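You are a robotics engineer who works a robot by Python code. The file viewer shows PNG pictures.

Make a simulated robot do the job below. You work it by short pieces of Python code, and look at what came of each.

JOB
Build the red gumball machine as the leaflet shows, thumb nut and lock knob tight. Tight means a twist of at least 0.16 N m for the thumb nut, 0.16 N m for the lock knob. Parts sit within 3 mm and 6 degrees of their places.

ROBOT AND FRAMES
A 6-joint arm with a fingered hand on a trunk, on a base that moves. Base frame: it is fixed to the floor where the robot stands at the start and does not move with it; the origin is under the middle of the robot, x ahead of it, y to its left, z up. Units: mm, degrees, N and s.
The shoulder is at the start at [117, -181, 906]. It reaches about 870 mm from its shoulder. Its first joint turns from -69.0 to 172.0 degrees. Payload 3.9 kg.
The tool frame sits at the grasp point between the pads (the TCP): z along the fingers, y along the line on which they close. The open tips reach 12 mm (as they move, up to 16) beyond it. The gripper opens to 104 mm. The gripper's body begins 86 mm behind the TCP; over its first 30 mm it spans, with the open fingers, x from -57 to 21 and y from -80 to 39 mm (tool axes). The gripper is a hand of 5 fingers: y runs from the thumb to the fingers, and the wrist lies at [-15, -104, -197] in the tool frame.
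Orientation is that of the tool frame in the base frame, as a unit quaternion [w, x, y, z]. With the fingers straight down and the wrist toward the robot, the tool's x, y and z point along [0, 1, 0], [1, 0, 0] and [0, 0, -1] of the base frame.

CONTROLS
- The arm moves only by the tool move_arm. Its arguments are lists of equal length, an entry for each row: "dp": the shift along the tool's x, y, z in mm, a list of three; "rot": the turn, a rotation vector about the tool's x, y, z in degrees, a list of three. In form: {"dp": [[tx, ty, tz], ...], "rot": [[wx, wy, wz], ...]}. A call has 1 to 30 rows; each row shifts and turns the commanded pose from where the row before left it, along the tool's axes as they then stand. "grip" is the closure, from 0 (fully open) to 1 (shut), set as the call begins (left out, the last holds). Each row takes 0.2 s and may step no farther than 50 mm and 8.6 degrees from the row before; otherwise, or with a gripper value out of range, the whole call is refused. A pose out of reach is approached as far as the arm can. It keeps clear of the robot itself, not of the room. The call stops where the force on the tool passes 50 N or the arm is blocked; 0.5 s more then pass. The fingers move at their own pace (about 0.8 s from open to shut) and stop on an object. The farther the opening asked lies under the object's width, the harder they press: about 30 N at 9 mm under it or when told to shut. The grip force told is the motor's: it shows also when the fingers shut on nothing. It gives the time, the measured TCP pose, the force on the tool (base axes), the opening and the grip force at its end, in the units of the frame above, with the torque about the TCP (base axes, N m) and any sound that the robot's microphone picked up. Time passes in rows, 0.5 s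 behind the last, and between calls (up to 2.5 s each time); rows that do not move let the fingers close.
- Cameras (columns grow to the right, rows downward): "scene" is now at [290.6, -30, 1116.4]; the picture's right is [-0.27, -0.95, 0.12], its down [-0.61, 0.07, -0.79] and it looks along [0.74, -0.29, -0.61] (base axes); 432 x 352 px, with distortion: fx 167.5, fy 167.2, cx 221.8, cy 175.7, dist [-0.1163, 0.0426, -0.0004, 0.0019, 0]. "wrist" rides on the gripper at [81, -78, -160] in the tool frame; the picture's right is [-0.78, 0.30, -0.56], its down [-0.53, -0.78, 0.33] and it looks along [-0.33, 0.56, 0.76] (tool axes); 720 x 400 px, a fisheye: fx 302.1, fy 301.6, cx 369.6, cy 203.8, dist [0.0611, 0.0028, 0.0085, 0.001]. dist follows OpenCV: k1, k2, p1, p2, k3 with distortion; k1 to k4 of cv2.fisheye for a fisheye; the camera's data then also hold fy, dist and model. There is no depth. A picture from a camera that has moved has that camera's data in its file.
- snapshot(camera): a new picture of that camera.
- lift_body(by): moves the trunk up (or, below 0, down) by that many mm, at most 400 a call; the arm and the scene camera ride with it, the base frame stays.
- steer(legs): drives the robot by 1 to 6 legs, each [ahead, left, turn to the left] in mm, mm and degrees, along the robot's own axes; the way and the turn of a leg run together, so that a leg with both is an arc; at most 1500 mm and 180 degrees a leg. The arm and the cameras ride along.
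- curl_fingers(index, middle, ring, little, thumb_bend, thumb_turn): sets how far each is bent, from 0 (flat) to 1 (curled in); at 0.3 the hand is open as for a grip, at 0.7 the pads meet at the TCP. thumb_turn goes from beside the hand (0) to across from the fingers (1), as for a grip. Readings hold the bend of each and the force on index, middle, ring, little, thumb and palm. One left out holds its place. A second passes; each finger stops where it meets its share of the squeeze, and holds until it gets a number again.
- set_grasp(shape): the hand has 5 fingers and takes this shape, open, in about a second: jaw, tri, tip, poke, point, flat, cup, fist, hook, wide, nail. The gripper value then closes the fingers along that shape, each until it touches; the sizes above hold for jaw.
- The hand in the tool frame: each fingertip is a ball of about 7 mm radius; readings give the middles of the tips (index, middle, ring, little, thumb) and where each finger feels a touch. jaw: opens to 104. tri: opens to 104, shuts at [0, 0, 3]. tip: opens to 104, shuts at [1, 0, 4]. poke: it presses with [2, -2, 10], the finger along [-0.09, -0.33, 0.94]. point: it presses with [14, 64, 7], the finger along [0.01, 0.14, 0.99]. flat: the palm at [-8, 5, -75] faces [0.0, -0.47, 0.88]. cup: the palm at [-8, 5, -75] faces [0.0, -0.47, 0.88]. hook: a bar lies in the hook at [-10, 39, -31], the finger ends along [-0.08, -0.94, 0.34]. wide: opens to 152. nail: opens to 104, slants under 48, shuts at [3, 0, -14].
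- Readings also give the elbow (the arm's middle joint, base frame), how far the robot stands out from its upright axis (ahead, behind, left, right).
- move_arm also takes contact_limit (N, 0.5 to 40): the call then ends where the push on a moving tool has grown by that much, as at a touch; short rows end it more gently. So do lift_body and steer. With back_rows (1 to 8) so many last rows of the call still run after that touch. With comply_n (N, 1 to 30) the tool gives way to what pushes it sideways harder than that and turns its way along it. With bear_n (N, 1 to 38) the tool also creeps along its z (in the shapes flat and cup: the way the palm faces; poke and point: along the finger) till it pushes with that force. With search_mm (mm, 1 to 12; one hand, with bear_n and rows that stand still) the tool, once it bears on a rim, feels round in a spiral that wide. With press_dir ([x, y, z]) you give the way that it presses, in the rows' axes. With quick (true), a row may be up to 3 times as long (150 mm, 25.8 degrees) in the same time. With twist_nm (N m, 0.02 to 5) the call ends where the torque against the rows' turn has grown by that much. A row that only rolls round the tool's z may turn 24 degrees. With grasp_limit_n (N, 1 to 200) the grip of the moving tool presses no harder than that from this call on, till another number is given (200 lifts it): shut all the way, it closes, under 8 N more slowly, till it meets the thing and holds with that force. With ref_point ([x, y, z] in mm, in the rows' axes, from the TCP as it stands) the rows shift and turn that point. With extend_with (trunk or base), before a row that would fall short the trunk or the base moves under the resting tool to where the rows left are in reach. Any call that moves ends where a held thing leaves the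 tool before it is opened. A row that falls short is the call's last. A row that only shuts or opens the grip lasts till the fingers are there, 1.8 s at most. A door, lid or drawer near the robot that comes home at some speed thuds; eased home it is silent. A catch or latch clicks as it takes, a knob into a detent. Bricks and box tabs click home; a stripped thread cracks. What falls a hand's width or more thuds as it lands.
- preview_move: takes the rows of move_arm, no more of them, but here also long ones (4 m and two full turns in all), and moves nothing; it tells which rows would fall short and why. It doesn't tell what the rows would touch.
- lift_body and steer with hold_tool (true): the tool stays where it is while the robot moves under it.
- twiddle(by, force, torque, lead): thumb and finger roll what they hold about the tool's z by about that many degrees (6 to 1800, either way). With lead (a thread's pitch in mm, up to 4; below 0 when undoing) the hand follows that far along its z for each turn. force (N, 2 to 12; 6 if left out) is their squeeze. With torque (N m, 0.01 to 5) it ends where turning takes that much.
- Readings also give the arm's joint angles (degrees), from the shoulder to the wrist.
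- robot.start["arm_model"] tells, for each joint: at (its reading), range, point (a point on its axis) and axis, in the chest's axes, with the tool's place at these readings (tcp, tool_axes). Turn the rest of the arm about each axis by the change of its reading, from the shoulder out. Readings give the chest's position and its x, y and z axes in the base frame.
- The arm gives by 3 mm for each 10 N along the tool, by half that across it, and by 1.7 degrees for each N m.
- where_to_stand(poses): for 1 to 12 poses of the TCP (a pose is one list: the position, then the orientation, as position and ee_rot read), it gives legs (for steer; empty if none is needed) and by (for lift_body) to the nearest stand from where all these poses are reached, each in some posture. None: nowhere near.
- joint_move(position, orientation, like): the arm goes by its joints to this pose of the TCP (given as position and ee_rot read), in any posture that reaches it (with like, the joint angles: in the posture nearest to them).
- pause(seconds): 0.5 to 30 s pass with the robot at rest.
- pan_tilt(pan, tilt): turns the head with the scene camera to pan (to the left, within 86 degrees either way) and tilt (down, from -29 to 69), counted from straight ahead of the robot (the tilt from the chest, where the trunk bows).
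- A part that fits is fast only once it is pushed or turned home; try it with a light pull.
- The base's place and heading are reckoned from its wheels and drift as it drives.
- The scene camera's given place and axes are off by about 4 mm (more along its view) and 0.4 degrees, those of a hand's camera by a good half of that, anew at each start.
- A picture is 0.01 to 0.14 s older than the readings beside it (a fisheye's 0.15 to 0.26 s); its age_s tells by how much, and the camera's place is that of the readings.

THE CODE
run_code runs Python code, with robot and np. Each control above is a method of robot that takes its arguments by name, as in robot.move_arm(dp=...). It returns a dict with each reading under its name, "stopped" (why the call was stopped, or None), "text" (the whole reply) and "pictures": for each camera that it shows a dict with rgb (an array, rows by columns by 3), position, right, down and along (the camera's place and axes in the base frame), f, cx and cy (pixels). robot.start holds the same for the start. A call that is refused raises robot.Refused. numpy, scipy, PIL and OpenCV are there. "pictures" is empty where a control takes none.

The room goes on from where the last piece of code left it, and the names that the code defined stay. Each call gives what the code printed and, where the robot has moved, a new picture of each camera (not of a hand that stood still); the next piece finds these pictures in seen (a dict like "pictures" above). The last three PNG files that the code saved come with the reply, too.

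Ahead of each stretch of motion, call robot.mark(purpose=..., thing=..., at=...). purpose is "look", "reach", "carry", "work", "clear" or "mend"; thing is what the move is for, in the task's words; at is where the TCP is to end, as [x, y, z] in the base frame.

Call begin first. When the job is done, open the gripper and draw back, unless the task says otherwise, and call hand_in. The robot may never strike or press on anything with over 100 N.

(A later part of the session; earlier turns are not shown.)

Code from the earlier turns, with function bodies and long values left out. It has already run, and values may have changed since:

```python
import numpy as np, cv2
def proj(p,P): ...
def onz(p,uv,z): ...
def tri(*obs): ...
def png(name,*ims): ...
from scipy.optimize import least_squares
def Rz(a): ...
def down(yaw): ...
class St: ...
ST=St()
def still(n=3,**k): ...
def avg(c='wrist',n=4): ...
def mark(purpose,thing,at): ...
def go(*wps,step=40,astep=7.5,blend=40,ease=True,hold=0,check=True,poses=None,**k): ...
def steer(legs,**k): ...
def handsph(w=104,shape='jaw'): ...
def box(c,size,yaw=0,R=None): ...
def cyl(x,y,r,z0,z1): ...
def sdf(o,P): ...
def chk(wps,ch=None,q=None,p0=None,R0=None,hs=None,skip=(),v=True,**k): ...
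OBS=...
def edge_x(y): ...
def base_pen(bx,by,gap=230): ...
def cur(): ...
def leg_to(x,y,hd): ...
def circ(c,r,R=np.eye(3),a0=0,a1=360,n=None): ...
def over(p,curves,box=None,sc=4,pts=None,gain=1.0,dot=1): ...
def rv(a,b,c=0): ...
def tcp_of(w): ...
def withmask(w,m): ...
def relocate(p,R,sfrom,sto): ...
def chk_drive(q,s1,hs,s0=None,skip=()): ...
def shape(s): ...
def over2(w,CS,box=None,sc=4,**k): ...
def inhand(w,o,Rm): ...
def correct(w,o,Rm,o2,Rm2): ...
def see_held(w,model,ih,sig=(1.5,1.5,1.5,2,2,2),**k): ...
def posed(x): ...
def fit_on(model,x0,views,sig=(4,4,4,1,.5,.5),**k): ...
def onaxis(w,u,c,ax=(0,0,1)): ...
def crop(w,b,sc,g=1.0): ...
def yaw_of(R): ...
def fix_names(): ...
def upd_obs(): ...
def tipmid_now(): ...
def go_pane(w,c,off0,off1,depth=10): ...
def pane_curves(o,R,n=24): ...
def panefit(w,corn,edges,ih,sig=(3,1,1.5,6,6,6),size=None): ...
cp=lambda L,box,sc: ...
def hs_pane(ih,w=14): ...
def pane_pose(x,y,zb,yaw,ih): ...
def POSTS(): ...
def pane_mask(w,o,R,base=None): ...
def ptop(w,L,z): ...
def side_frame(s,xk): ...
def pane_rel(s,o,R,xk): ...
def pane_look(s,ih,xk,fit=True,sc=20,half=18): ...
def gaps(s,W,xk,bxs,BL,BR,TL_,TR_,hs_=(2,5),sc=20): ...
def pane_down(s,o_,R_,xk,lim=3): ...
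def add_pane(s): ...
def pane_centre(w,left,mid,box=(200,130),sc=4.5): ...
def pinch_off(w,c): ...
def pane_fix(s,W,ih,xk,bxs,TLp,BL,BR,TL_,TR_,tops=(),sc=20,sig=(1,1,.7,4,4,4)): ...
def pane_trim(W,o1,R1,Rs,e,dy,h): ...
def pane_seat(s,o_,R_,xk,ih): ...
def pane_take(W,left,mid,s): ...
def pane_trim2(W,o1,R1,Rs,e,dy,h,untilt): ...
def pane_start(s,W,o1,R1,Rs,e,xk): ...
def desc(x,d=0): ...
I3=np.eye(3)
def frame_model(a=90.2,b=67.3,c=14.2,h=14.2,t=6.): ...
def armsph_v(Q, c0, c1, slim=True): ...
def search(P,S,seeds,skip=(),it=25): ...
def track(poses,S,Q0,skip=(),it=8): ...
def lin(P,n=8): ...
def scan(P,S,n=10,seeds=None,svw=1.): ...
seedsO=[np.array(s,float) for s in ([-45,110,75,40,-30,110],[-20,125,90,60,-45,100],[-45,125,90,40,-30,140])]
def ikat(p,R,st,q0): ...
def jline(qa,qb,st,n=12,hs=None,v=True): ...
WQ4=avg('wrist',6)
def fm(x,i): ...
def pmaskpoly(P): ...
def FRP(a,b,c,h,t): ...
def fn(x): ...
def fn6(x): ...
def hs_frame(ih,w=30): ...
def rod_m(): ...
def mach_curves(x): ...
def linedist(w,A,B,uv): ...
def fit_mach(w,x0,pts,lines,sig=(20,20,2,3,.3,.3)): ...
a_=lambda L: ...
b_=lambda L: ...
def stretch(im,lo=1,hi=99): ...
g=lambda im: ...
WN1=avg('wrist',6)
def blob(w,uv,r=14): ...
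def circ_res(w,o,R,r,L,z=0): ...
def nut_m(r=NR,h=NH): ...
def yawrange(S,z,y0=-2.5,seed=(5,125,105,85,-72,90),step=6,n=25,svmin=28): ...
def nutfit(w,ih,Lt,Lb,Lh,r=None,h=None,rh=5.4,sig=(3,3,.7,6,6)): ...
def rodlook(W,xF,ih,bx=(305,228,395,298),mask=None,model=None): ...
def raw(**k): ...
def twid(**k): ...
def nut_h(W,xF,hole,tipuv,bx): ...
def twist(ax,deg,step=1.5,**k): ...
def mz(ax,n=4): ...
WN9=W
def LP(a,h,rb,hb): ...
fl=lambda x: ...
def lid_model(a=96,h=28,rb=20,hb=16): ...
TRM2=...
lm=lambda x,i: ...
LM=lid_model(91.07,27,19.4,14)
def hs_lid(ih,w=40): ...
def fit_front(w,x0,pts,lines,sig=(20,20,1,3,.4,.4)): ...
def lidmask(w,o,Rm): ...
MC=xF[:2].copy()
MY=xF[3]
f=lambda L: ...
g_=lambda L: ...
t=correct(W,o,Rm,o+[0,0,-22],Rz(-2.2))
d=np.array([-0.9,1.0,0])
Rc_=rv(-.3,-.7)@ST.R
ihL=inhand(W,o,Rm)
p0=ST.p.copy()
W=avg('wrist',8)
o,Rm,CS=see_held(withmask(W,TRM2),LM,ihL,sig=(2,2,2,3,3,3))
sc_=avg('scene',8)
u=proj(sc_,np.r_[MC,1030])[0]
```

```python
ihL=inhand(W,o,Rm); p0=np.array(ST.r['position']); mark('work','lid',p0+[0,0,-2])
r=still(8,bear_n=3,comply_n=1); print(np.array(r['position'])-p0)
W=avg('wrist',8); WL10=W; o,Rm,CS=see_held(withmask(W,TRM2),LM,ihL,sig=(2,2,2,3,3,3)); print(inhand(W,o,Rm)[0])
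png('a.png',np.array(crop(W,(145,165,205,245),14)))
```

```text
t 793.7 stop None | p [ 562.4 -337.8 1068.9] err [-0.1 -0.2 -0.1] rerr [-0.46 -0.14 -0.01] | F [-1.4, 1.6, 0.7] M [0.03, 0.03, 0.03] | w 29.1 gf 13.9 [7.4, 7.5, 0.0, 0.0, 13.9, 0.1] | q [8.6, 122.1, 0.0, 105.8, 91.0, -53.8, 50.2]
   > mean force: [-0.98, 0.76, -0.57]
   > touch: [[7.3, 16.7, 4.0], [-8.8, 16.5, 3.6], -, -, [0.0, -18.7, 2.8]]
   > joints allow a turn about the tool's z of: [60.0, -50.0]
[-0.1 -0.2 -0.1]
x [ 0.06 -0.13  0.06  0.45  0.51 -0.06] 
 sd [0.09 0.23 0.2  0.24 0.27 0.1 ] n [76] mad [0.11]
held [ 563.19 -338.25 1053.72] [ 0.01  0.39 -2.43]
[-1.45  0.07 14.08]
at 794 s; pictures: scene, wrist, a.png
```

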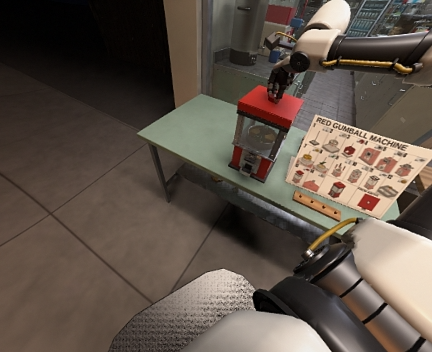

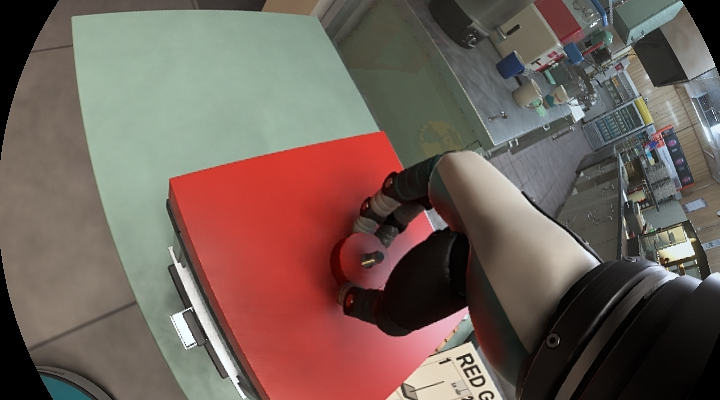

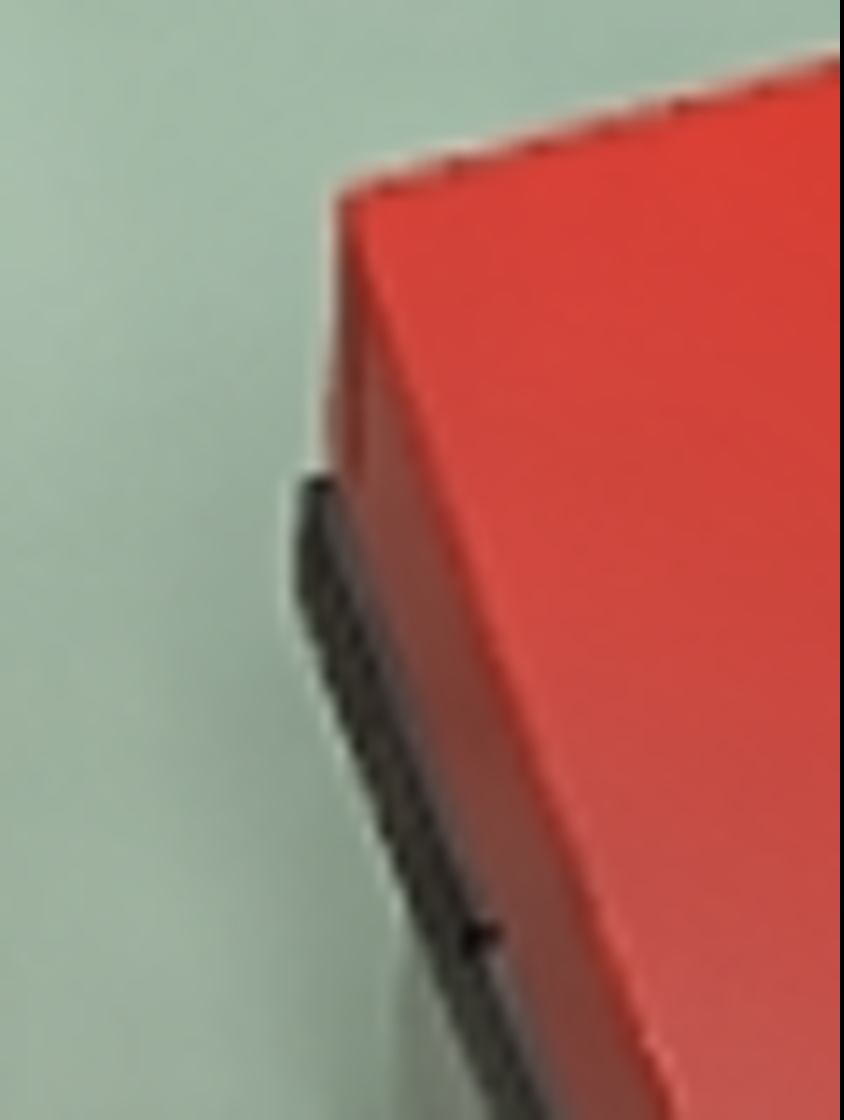

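```python
MC=np.array([562.8,-339.]); upd_obs(); [add_pane(s) for s in 'KLRF']; OBS['frame']=box([*MC,1017],[184,184,14],MY); OBS['lid']=box([*MC,1039],[184,184,30],MY); OBS['boss']=cyl(MC[0],MC[1],20,1053,1068)
k1=onz(WN1,[(336,255)],760.); k2=onz(WN9,cp([(1020,198)],(160,90),4),760.); print(k1,k2)
png('a.png',np.array(crop(WN1,(300,225,400,300),12))); png('b.png',np.array(crop(WQ4,(415,305,495,365),14)))
KC=k1[:2]+[0,8]
print(OBS['prack'],onz(WN1,[(363,247),(377,243),(370,356),(478,357)],800.))
```

```text
[ 960.75 -643.85  760.  ] [ 967.65 -640.26  760.  ]
('b', array([ 853., -593.,  753.]), array([75., 65., 15.]), array([[ 1.  ,  0.06,  0.  ],
       [-0.06,  1.  , -0.  ],
       [-0.  ,  0.  ,  1.  ]])) [[  974.76  -678.52   800.  ]
 [  989.26  -709.84   800.  ]
 [  778.2   -703.73   800.  ]
 [  764.68 -1008.19   800.  ]]
at 794 s; pictures: a.png, b.png
```

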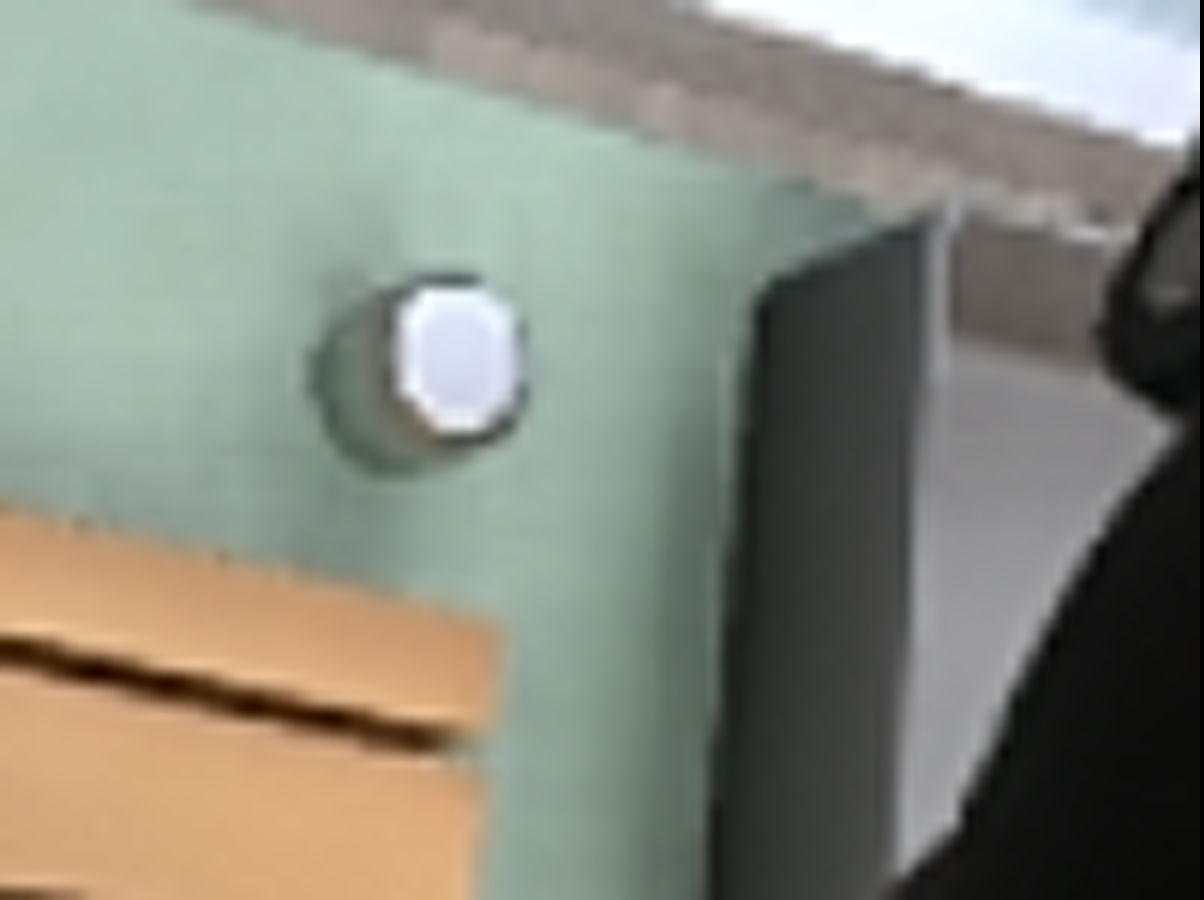

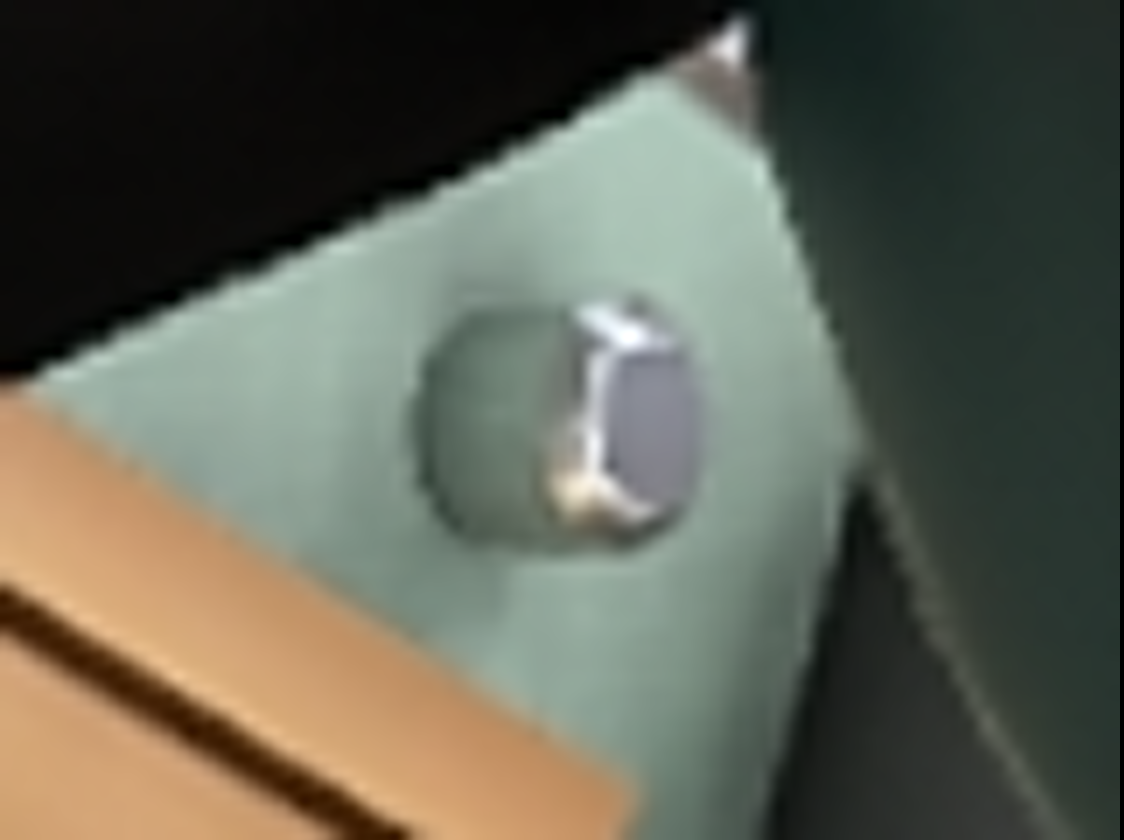

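```python
f=lambda L:cp(L,(300,225),12)
b0=onz(WN1,f([(762,298)]),740.); b1=onz(WN1,f([(712,880)]),740.); print('bin foot',b0,b1)
print('top if upright',onaxis(WN1,f([(943,208)]),b0) if 1 else 0)
print('tri',tri([(WN1,f([(943,208)])[0]),(WN9,cp([(1143,170)],(160,90),4)[0])]) if 1 else 0)
g_=lambda L:cp(L,(415,305),14)
for w,ff,bot,top in ((WN1,f,[(312,385),(335,450),(395,477),(335,315)],[(460,357)]),(WQ4,g_,[(413,425),(425,360),(428,505),(470,545),(470,310)],[(650,420)])):
    s=least_squares(lambda x:np.r_[circ_res(w,np.r_[x[:2],740],I3,x[2],ff(bot)),proj(w,np.r_[x[:2],740+x[3]])[0]-ff(top)[0]],np.r_[960,-645,14,22]); print(s.x,np.abs(s.fun).max())
print(onz(WN1,f([(503,625)]),768.))
```

```text
bin foot [ 991.13 -715.93  740.  ] [ 888.49 -711.83  740.  ]
top if upright (np.float64(56.75769868778619), np.float64(2.6026543567034426))
Traceback (most recent call last):
  File "code424", line 4, in <module>
    print('tri',tri([(WN1,f([(943,208)])[0]),(WN9,cp([(1143,170)],(160,90),4)[0])]) if 1 else 0)
                ~~~^^^^^^^^^^^^^^^^^^^^^^^^^^^^^^^^^^^^^^^^^^^^^^^^^^^^^^^^^^^^^^^^
ValueError: setting an array element with a sequence. The requested array has an inhomogeneous shape after 1 dimensions. The detected shape was (2,) + inhomogeneous part.
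at 794 s; pictures: none, as the robot has not moved
```

```python
g_=lambda L:cp(L,(415,305),14)
for w,ff,bot,tp in ((WN1,f,[(312,385),(335,450),(395,477),(335,315)],[(460,357)]),(WQ4,g_,[(413,425),(425,360),(428,505),(470,545),(470,310)],[(650,420)])):
    s=least_squares(lambda x:np.r_[circ_res(w,np.r_[x[:2],740],I3,x[2],ff(bot)),proj(w,np.r_[x[:2],740+x[3]])[0]-ff(tp)[0]],np.r_[960,-645,14,22]); print(s.x,np.abs(s.fun).max())
print(onz(WN1,f([(503,625)]),768.), onz(WN1,f([(943,208),(900,860)]),797.))
fix_names()
OBS['bin']=box([880,-860+8,768],[224,300,58],-2)
KC=np.array([963.,-641.])
S=np.array([[x,y,hd,153] for y in np.arange(-750,-599,25) for hd in np.arange(45,71,5) for x in [edge_x(y)-238,edge_x(y)-255] if base_pen(x,y)<=0.5],float)
for yw in (-20,-8,5):
    Rk=down(yw); print('knob',yw); scan([(np.r_[KC,757],Rk),(np.r_[KC,900],Rk),(np.r_[KC-[90,0],1125],Rk)],S,seeds=seedsO,n=4)
    hs=handsph(44,'tip'); P=np.r_[KC,756]+hs[:,:3]@Rk.T; print({k:round((sdf(OBS[k],P)-hs[:,3]).min(),1) for k in('bin','prack')})
```

```text
[ 961.66 -645.96   15.1    23.65] 0.2156986489199968
[ 966.4  -649.28   14.9    24.13] 0.15247104564434233
[ 919.35 -654.66  768.  ] [[ 993.29 -714.47  797.  ]
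 [ 886.56 -710.53  797.  ]]
knob -20
[ 155. -675.   55.  153.] err 0.0 sv 48 m 19 cl 34 dq 7 [-45. 121.  85.  64. -39. 119.] [ 13. 128. 100.  91. -82.  87.]
[ 158. -625.   50.  153.] err 0.0 sv 49 m 19 cl 33 dq 7 [-45. 122.  86.  62. -37. 118.] [ 14. 128. 101.  91. -80.  84.]
[ 152. -725.   60.  153.] err 0.0 sv 47 m 20 cl 34 dq 7 [-45. 120.  83.  68. -41. 119.] [ 12. 127.  98.  90. -85.  89.]
[ 138. -675.   55.  153.] err 0.0 sv 43 m 18 cl 28 dq 7 [-48. 123.  80.  70. -36. 116.] [ 10. 129.  96.  92. -80.  84.]
{'bin': np.float64(11.9), 'prack': np.float64(-1.7)}
knob -8
[ 154. -700.   55.  153.] err 0.0 sv 46 m 18 cl 33 dq 7 [-45. 121.  85.  59. -32. 114.] [ 13. 129. 100.  93. -75.  77.]
[ 151. -750.   60.  153.] err 0.0 sv 45 m 19 cl 33 dq 7 [-45. 120.  83.  63. -34. 113.] [ 12. 128.  98.  92. -77.  80.]
[ 156. -650.   50.  153.] err 0.0 sv 45 m 18 cl 31 dq 6 [-45. 122.  86.  56. -30. 113.] [ 13. 129. 101.  94. -72.  74.]
[ 159. -600.   45.  153.] err 0.0 sv 43 m 17 cl 29 dq 6 [-46. 123.  86.  54. -27. 113.] [ 13. 130. 101.  95. -69.  70.]
{'bin': np.float64(10.7), 'prack': np.float64(-2.5)}
knob 5
[ 156. -650.   50.  153.] err 0.0 sv 39 m 23 cl 27 dq 7 [-43. 117.  85.  50. -23. 103.] [ 18. 124. 101.  94. -69.  60.]
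[ 154. -700.   55.  153.] err 0.0 sv 39 m 23 cl 29 dq 7 [-43. 116.  85.  53. -25. 103.] [ 18. 124. 101.  91. -72.  64.]
[ 152. -725.   55.  153.] err 0.0 sv 38 m 17 cl 33 dq 6 [-46. 121.  83.  55. -23. 107.] [ 12. 130.  99.  96. -66.  65.]
[ 151. -750.   60.  153.] err 0.0 sv 37 m 23 cl 30 dq 7 [-43. 115.  83.  55. -27. 103.] [ 17. 123.  99.  90. -75.  67.]
{'bin': np.float64(11.5), 'prack': np.float64(-2.5)}
at 794 s; pictures: none, as the robot has not moved
```

```python
OBS['prack']=box([847,-590,753],[150,130,30],-3.2)
S7=np.array([154,-688,55,153.]); st=cur(); Rk=down(-10)
Pk=(np.r_[KC-[90,0],1122],Rk); P2=relocate(*Pk,S7,st); print(P2[0],yaw_of(P2[1]),base_pen(*S7[:2]))
w=[(ST.p+[0,0,36],ST.R),P2]
rr=chk(w,hs=handsph(62,'jaw'),skip=('lid','boss','frame'),blend=8); chk_drive(rr['q'],S7,handsph(104,'jaw'))
assert rr['err']<1 and rr['m']>5
mark('clear','lid',P2[0])
r=still(1,grip=1-60/104)
r=go(*w,step=20,blend=8,hold=1)
W=avg('wrist',8); WL11=W
xL,CS=fit_on(LM,np.array([*MC,1053,MY]),[withmask(W,TRM2)],sig=(4,4,3,2,1,1))
png('a.png',over2(W,CS,(150,130,480,400),4))
sc_=avg('scene',8); u=proj(sc_,np.r_[MC,1030])[0]; png('c.png',np.array(crop(sc_,(int(u[0])-45,int(u[1])-40,int(u[0])+45,int(u[1])+80),9)))
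```

```text
[ 582.71 -413.29 1122.  ] -5.399999999999997 0
err 0.0 sv 46 margin 19 dq 7 q [ 11. 127. 100.  91. -76.  79.] {'rod': (27, 37), 'glassK': (52, 29), 'glassF': (58, 37), 'glassL': (60, 21)}
drive {'lid': (38, 25), 'boss': (52, 37), 'rod': (60, 37), 'frame': (68, 25)} basepen 0
t 795.9 stop None | p [ 562.3 -337.3 1068.9] err [-0.1  0.5  0. ] rerr [-0.  -0.   0.1] | F [0.5, 1.3, 2.4] M [-0.02, 0.04, -0.01] | w 56.2 gf 0.1 [0.1, 0.0, 0.0, 0.0, 2.2, 0.0] | q [8.4, 122.3, 0.0, 105.7, 91.2, -53.6, 50.2]
   > mean force: [-0.11, 0.11, 1.64]
   > touch: [-, -, -, -, [4.1, -40.4, 12.0]]
   > joints allow a turn about the tool's z of: [60.0, -50.0]
t 798.1 stop None | p [ 580.9 -413.  1119.2] err [-1.81  0.29 -2.8 ] rerr [ 0.25  0.07 -0.03] | F [1.1, 1.0, 0.0] M [0.01, 0.03, 0.0] | w 60.9 gf 0.0 [0.0, 0.0, 0.0, 0.1, 0.0, 0.0] | q [11.2, 126.7, 0.0, 101.2, 89.9, -76.2, 80.4]
   > joints allow a turn about the tool's z of: [50.0, -100.0]
x [ 563.31 -339.43 1053.5    -2.61   -0.1    -0.25] 
 sd [0.1  0.11 0.19 0.09 0.18 0.14] n [121] mad [0.1]
box (150, 130, 480, 400) sc 4
at 798 s; pictures: scene, wrist, a.png, c.png
```

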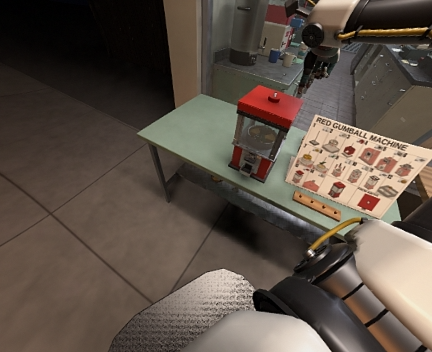

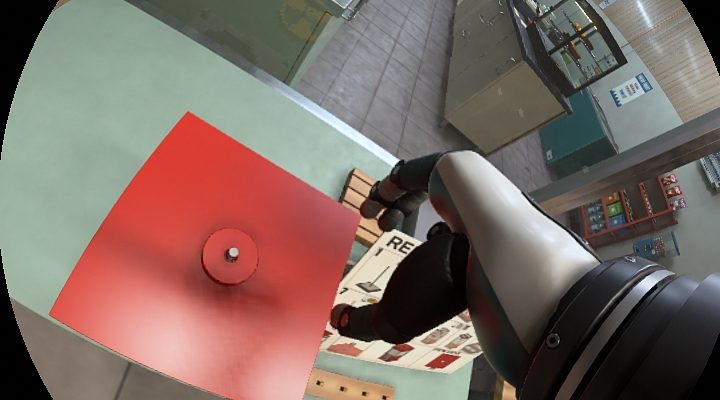

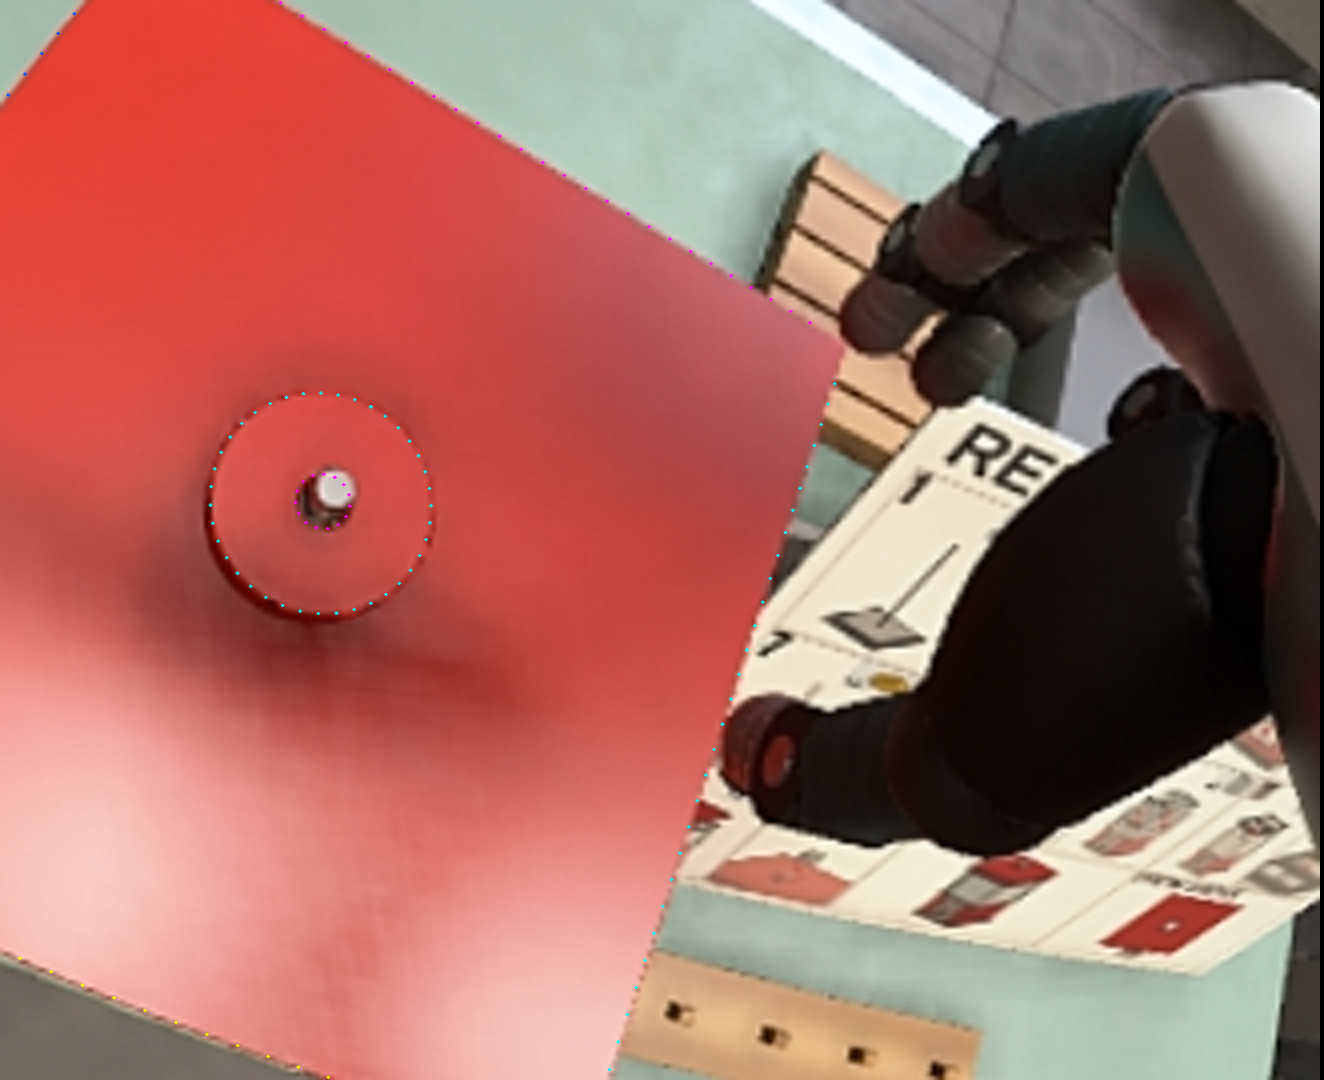

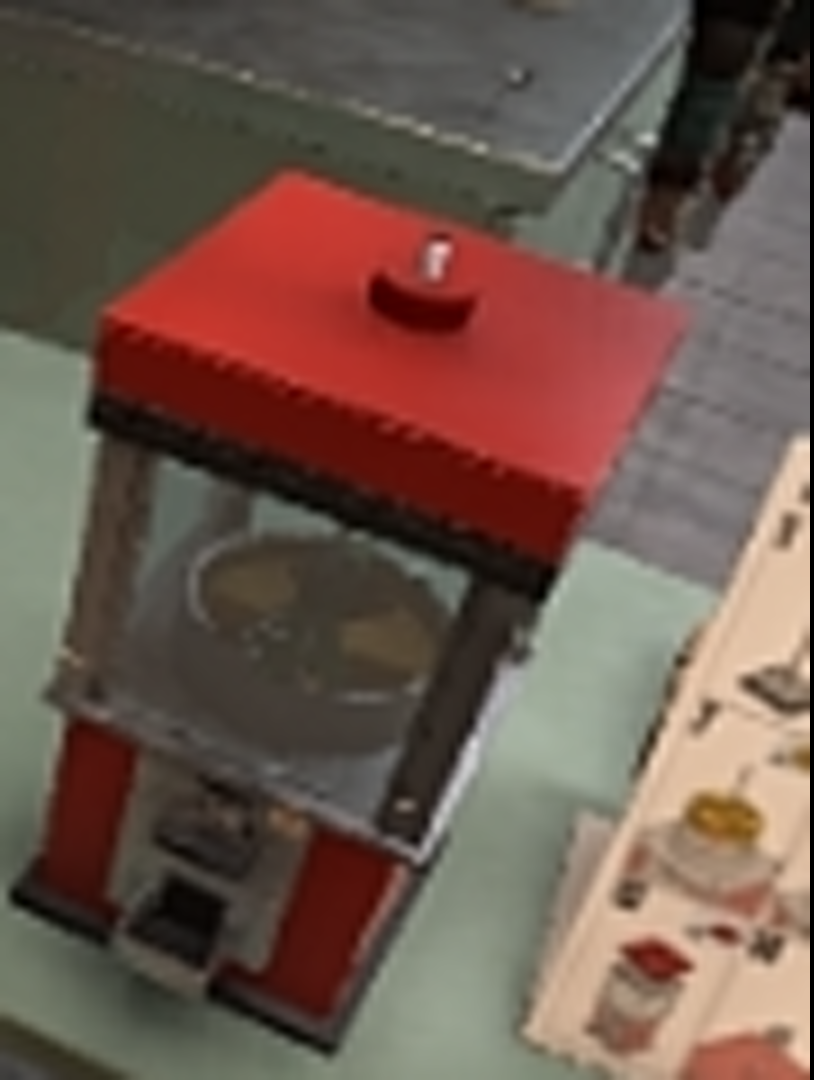

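```python
oL,RL_=posed(xL); tp=onz(W,cp([(336,489)],(150,130),4),1082.5); dtipL=tp-oL; print(dtipL)
mark('reach','lock knob',Pk[0])
r=steer([leg_to(*S7[:3])])
shape('tip')
WK2=avg('wrist',6); u=proj(WK2,np.r_[KC,760])[0]; print(u)
bx=(int(u[0])-50,int(u[1])-40,int(u[0])+50,int(u[1])+40); print(bx); png('a.png',np.array(crop(WK2,bx,12)))
```

```text
[-0.9  -0.28 29.  ]
t 801.0 stop None | p [ 869.6 -638.8 1119. ] err [0. 0. 0.] rerr [0. 0. 0.] | F [-0.6, -0.4, 1.1] M [0.02, -0.03, -0.01] | w 60.9 gf 0.0 [0.0, 0.1, 0.0, 0.0, 0.1, 0.0] | q [11.2, 126.7, 0.0, 101.2, 89.9, -76.2, 80.4]
   base [150.4, -690.8, 55.2] chest [161.1, -676.4, 1099.5] out [494.0, 304.0, 284.0, 632.0]
[264.37 247.37]
(214, 207, 314, 287)
at 802 s; pictures: scene, wrist, a.png
```

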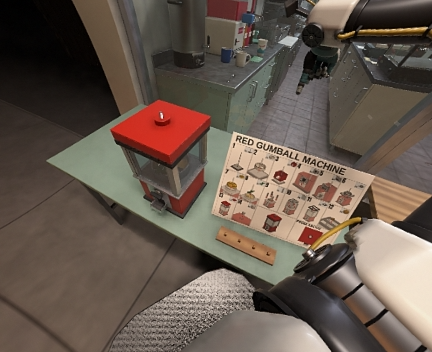

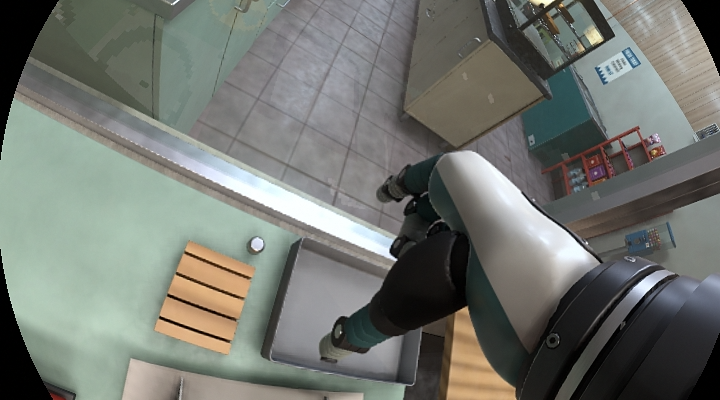

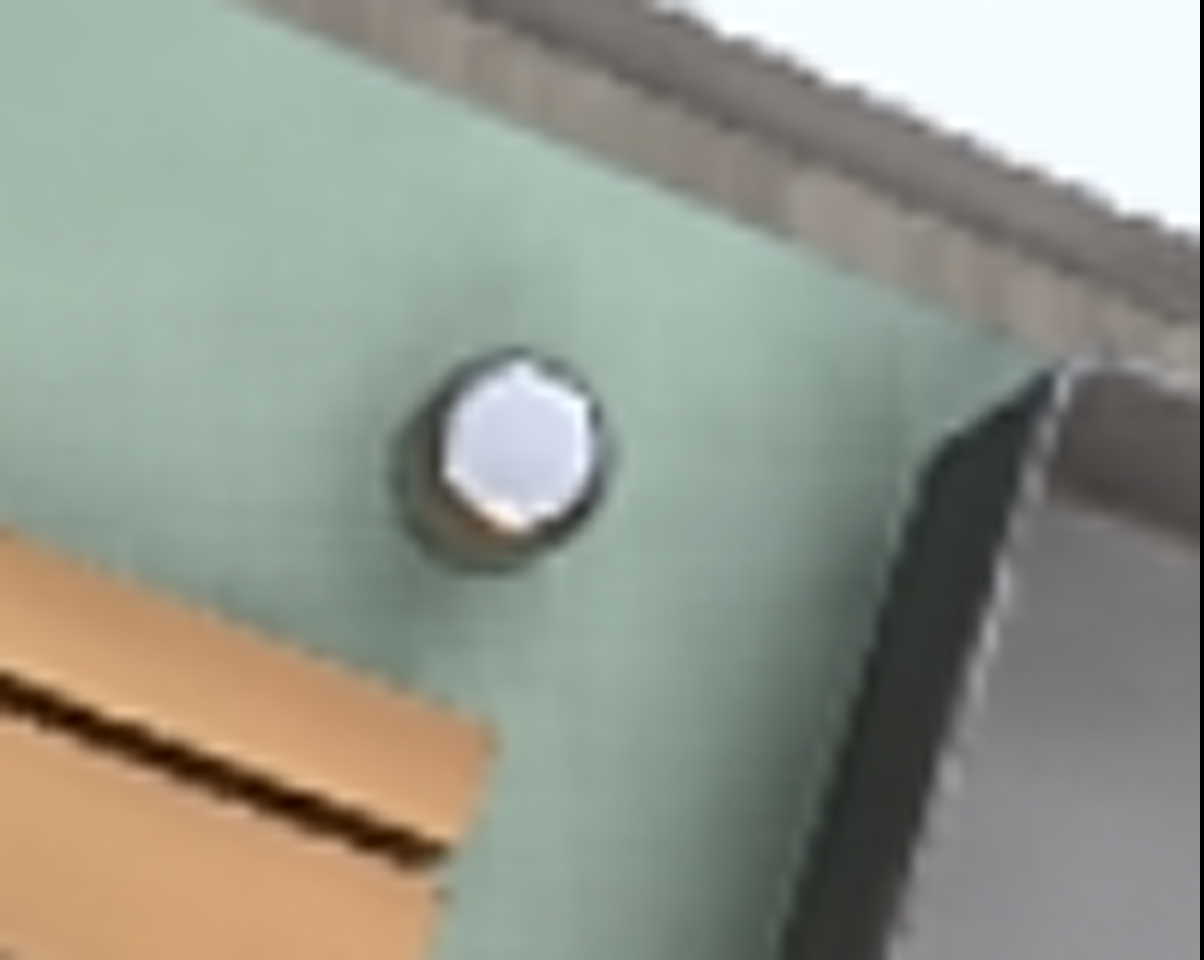

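```python
f=lambda L:cp(L,bx[:2],12)
k=onz(WK2,f([(520,447)]),764.); rk=onz(WK2,f([(497,733)]),768.); bn=onz(WK2,f([(1065,368),(890,940)]),797.); lf=onz(WK2,[(130,359),(363,394)],999.); print(k,rk,bn,lf)
KC=k[:2].copy(); sh=np.r_[KC-[963,-641],0]; print(sh)
OBS['prack']=box([rk[0]-73,rk[1]+69,753],[150,130,30],-3.2); OBS['bin']=box([880+sh[0],bn[0][1]+2-150,768],[224,300,58],-2)
ob=OBS['leaflet']; OBS['leaflet']=(ob[0],ob[1]+np.r_[lf[0][:2]-[687,-516],0],ob[2],ob[3])
pg=(np.r_[KC,803],Rk); w=[(np.r_[KC-[12,0],930],Rk),pg]
rr=chk(w+[(np.r_[KC,759],Rk)],hs=handsph(44,'tip'),skip=('table',))
```

```text
[ 962.98 -625.63  764.  ] [ 921.02 -634.54  768.  ] [[ 993.78 -692.68  797.  ]
 [ 905.3  -689.91  797.  ]] [[ 761.2  -516.43  999.  ]
 [ 774.34 -735.06  999.  ]]
[-0.02 15.37  0.  ]
err 0.0 sv 42 margin 16 dq 8 q [-50. 125.  82.  63. -31. 116.] {'leaflet': (-12, 47), 'prack': (3, 36), 'bin': (15, 31), 'glass': (88, 19)}
at 802 s; pictures: none, as the robot has not moved
```

```python
OBS['leaflet']=(ob[0],ob[1]+np.r_[0,12,0],ob[2],ob[3])
sc_=avg('scene',6); print(proj(sc_,np.array([[687,-504,999.],[700,-930,999]])).round(1), onz(sc_,[(233,132),(376,175)],999.))
rr=chk(w+[(np.r_[KC,759],Rk)],hs=handsph(44,'tip'),skip=('table',))
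assert rr['C']['leaflet'][0]>22 and rr['err']<1
mark('reach','lock knob',pg[0])
r=go(*w,grip=1-44/104,step=35,hold=2); print(r['fingertips'])
WK3=avg('wrist',8); u=proj(WK3,np.r_[KC,755])[0]
bx=(int(u[0])-35,int(u[1])-35,int(u[0])+35,int(u[1])+35); print(bx); png('a.png',np.array(crop(WK3,bx,15)))
```

```text
[[239.1 133. ]
 [384.3 180.9]] [[ 682.17 -485.79  999.  ]
 [ 713.74 -910.74  999.  ]]
err 0.0 sv 42 margin 16 dq 8 q [-50. 125.  82.  63. -31. 116.] {'prack': (3, 36), 'bin': (15, 31), 'leaflet': (35, 45), 'glass': (88, 19)}
t 804.8 stop None | p [ 964.8 -624.3  804.2] err [1.82 1.33 1.2 ] rerr [0.18 0.15 0.02] | F [-0.7, -0.6, -0.6] M [-0.01, -0.01, 0.01] | w 43.2 gf 0.1 [0.0, 0.0, 0.0, 0.0, 0.1, 0.0] | q [-41.3, 122.6, 0.0, 85.5, 67.1, -36.6, 107.6]
   > mean force: [0.39, -0.11, -0.44]
   > joints allow a turn about the tool's z of: [50.0, -40.0]
[[0.0, 29.0, 3.9], [-7.9, -3.2, -46.7], [-25.2, -7.6, -54.4], [-37.6, -9.5, -62.8], [-0.2, -30.0, 3.1]]
(296, 236, 366, 306)
at 805 s; pictures: scene, wrist, a.png
```

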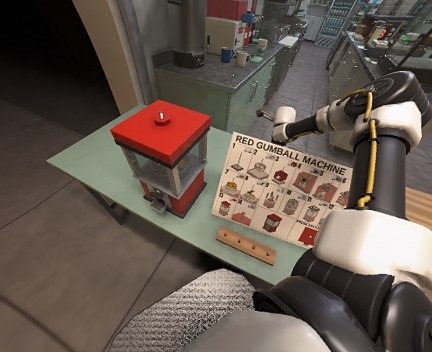

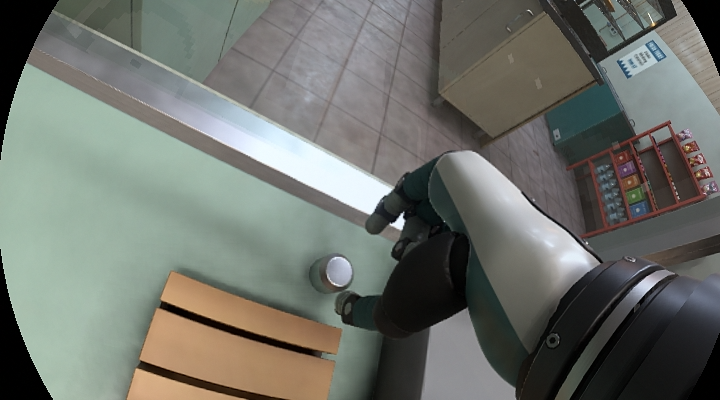

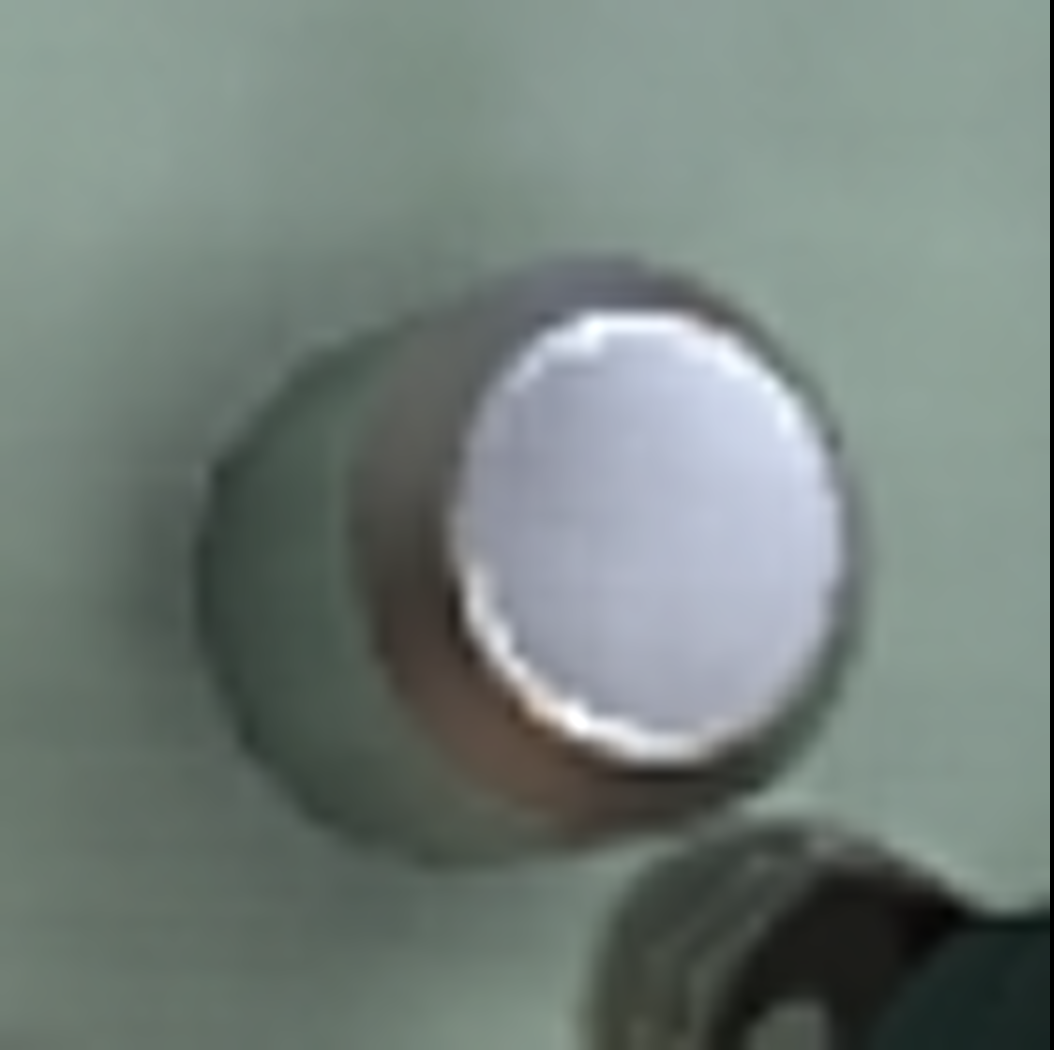

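```python
f=lambda L:cp(L,bx[:2],15)
Lb=f([(195,580),(210,470),(225,700),(300,810),(440,868),(290,375)]); Ls=f([(348,520),(375,660),(460,780),(600,842),(740,805),(850,660),(870,540),(830,400),(740,300),(600,258),(480,290),(385,400)]); Lt=f([(450,520),(480,400),(560,325),(650,310),(770,360),(835,480),(840,600),(780,720),(670,765),(560,725),(480,630)])
s=least_squares(lambda x:circ_res(WK3,np.r_[x[:2],740],I3,x[2],Lb)+circ_res(WK3,np.r_[x[:2],740+x[3]],I3,x[2],Ls)+circ_res(WK3,np.r_[x[:2],740+x[4]],I3,x[5],Lt),np.r_[KC,15,18,24,11]); print(s.x.round(2),np.abs(s.fun).max())
KC=s.x[:2].copy(); KR,KS,KH,KT=s.x[2:]
print(onz(WK3,[(341,329),(171,271)],768.))
```

```text
[ 962.62 -627.93   15.     19.68   23.65   11.41] 0.608251706222209
[[ 920.46 -636.35  768.  ]
 [ 923.63 -517.58  768.  ]]
at 805 s; pictures: none, as the robot has not moved
```

```python
def knob_m(): return ([circ([0,0,0],KT,n=30),circ([0,0,KS-KH],KR,n=36),circ([0,0,-KH],KR,n=36)],[])
oK=np.r_[KC,740+KH]
p,R=tcp_of(WK3); tgt=np.r_[KC,758.5]-Rk@[0.0,-1.2,0]; cmd=ST.p+(tgt-p); Rcmd=Rk@R.T@ST.R
mark('reach','lock knob',tgt)
r=go((cmd+[0,0,24],Rcmd),(cmd,Rcmd),step=5,blend=4,contact_limit=2.5,hold=2,grip=1-40/104); print(r['fingertips'])
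WK4=avg('wrist',8); u=proj(WK4,oK-[0,0,10])[0]; bx=(int(u[0])-35,int(u[1])-35,int(u[0])+35,int(u[1])+35)
png('a.png',over(WK4,[oK+c for c in knob_m()[0]],bx,15))
```

```text
t 807.4 stop None | p [ 964.4 -628.4  757.3] err [ 0.82  0.45 -1.09] rerr [-0.11  0.05  0.13] | F [-0.2, 0.1, 0.0] M [-0.03, -0.01, 0.01] | w 37.8 gf 0.1 [0.0, 0.0, 0.0, 0.0, 0.1, 0.0] | q [-50.4, 124.5, 0.0, 82.1, 62.8, -31.1, 115.6]
   > mean force: [-0.33, 0.5, 0.11]
   > joints allow a turn about the tool's z of: [40.0, -40.0]
[[0.3, 27.5, 3.9], [-7.6, -2.5, -47.4], [-25.2, -7.6, -54.4], [-37.2, -8.2, -62.1], [-0.1, -27.6, 2.6]]
box (324, 228, 394, 298) sc 15
at 807 s; pictures: scene, wrist, a.png
```

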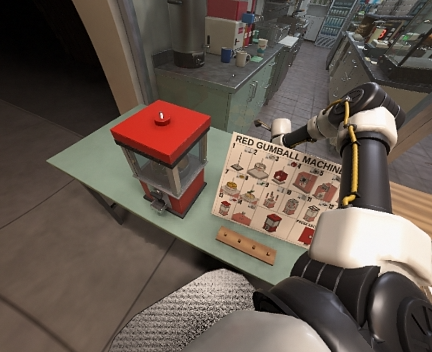

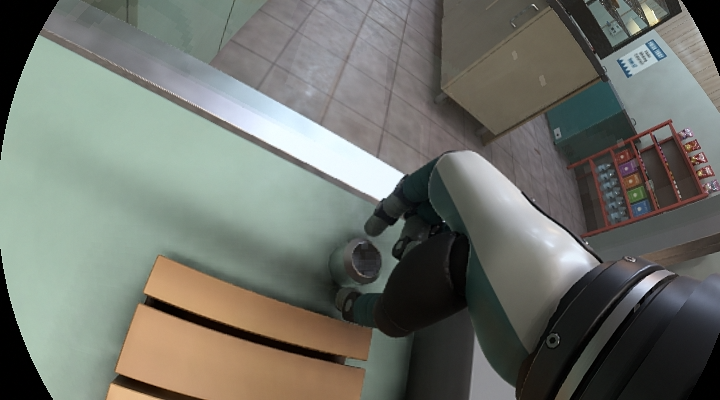

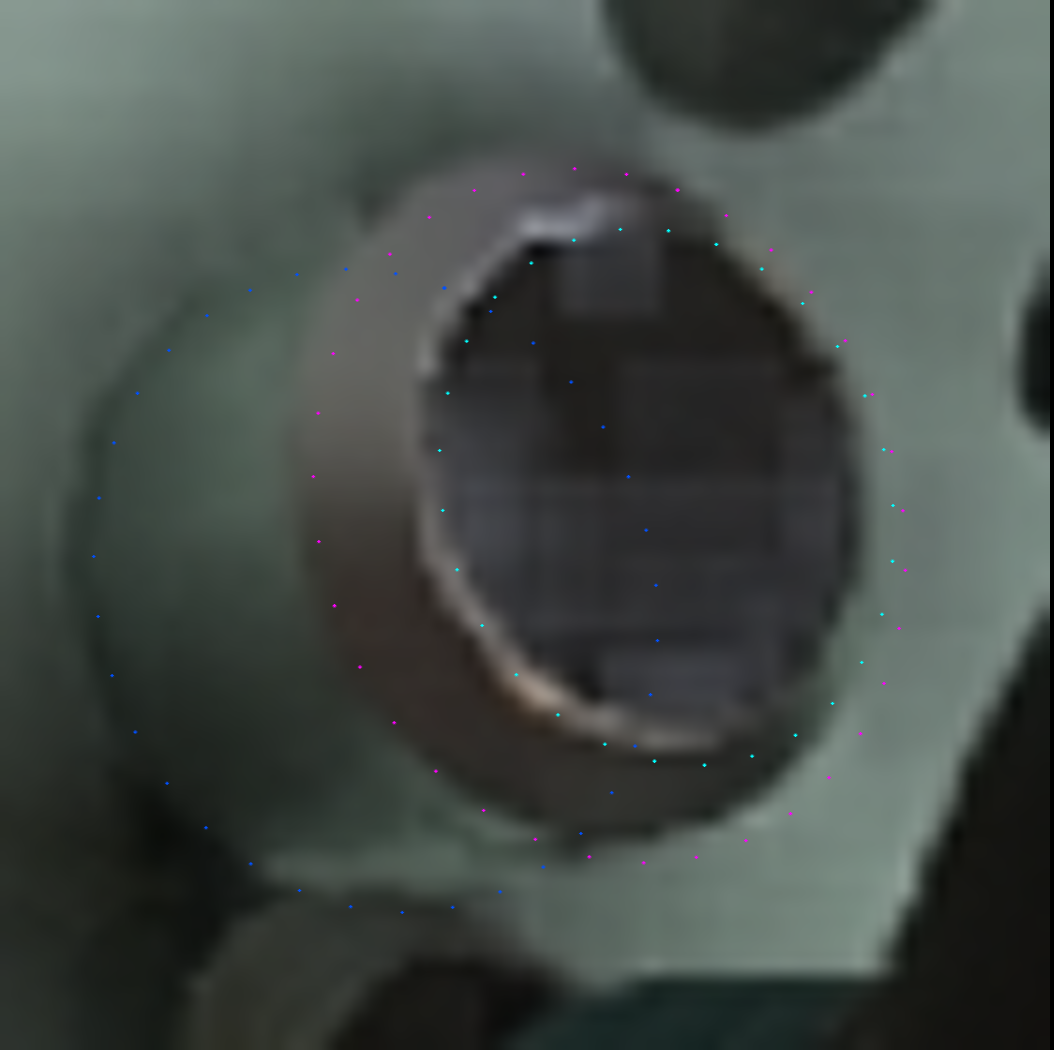

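```python
def knobfit(w,o,R0,Lt,Ls,Lb,sig=(4,4,1,.3,.3)):
    pose=lambda x:(o+x[:3],rv(x[3],x[4])@R0)
    def res(x):
        a,b=pose(x); return np.r_[np.array(circ_res(w,a,b,KT,Lt)+circ_res(w,a,b,KR,Ls,KS-KH)+circ_res(w,a,b,KR,Lb,-KH))/.4,x/np.array(sig)]
    s=least_squares(res,np.zeros(5)); a,b=pose(s.x); print('knob',a.round(2),'axis',np.degrees(b[:2,2]).round(1),'in hand',inhand(w,a,b)[0].round(2),'res',np.abs(s.fun[:-5]).max().round(1)); return a,b
f=lambda L:cp(L,bx[:2],15)
oK,RK=knobfit(WK4,oK,I3,f([(412,430),(440,300),(520,222),(610,198),(855,430),(862,520),(700,750),(590,728),(500,670),(425,545)]),f([(288,440),(310,600),(400,750),(520,830),(640,838),(770,775),(400,205),(520,152),(310,310)]),f([(65,540),(85,420),(90,680),(170,315),(250,850)]))
```

```text
knob [ 963.26 -626.66  763.1 ] axis [-0.1  0. ] in hand [ 1.25 -1.4  -5.04] res 1.6
at 807 s; pictures: none, as the robot has not moved
```

```python
mark('reach','lock knob',ST.p+ST.R@[1.0,0,0])
r=go((ST.p+ST.R@[1.0,0,0],ST.R),hold=1)
r=still(4,grip=1,grasp_limit_n=8); print(r['fingertips'],r.get('touch'))
WK5=avg('wrist',8); png('a.png',over(WK5,[oK+c for c in knob_m()[0]],bx,15))
```

```text
t 807.9 stop None | p [ 964.4 -628.4  757.4] err [ 0.65 -0.53 -0.99] rerr [-0.11  0.05  0.13] | F [-0.3, 0.6, 1.0] M [-0.03, -0.01, -0.04] | w 37.8 gf 0.0 [0.0, 0.0, 0.1, 0.0, 0.0, 0.0] | q [-50.4, 124.5, 0.0, 82.1, 62.9, -31.1, 115.6]
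   > joints allow a turn about the tool's z of: [40.0, -40.0]
t 809.9 stop None | p [ 964.4 -628.5  757.2] err [ 0.65 -0.63 -1.19] rerr [-0.11  0.05  0.13] | F [0.0, 0.5, 0.4] M [0.03, 0.02, -0.06] | w 24.0 gf 8.1 [6.9, 0.0, 0.0, 0.0, 6.7, 0.1] | q [-50.4, 124.5, 0.0, 82.1, 62.8, -31.1, 115.6]
   > mean force: [-0.17, -0.11, 0.1]
   > touch: [[0.1, 12.3, 4.7], -, -, -, [1.4, -15.1, 0.0]]
   > joints allow a turn about the tool's z of: [40.0, -40.0]
[[0.0, 17.9, 3.9], [-7.6, -2.8, -56.2], [-24.5, -6.0, -64.4], [-36.8, -5.6, -69.6], [0.7, -20.0, 3.4]] [[0.1, 12.3, 4.7], None, None, None, [1.4, -15.1, 0.0]]
box (324, 228, 394, 298) sc 15
at 810 s; pictures: scene, wrist, a.png
```

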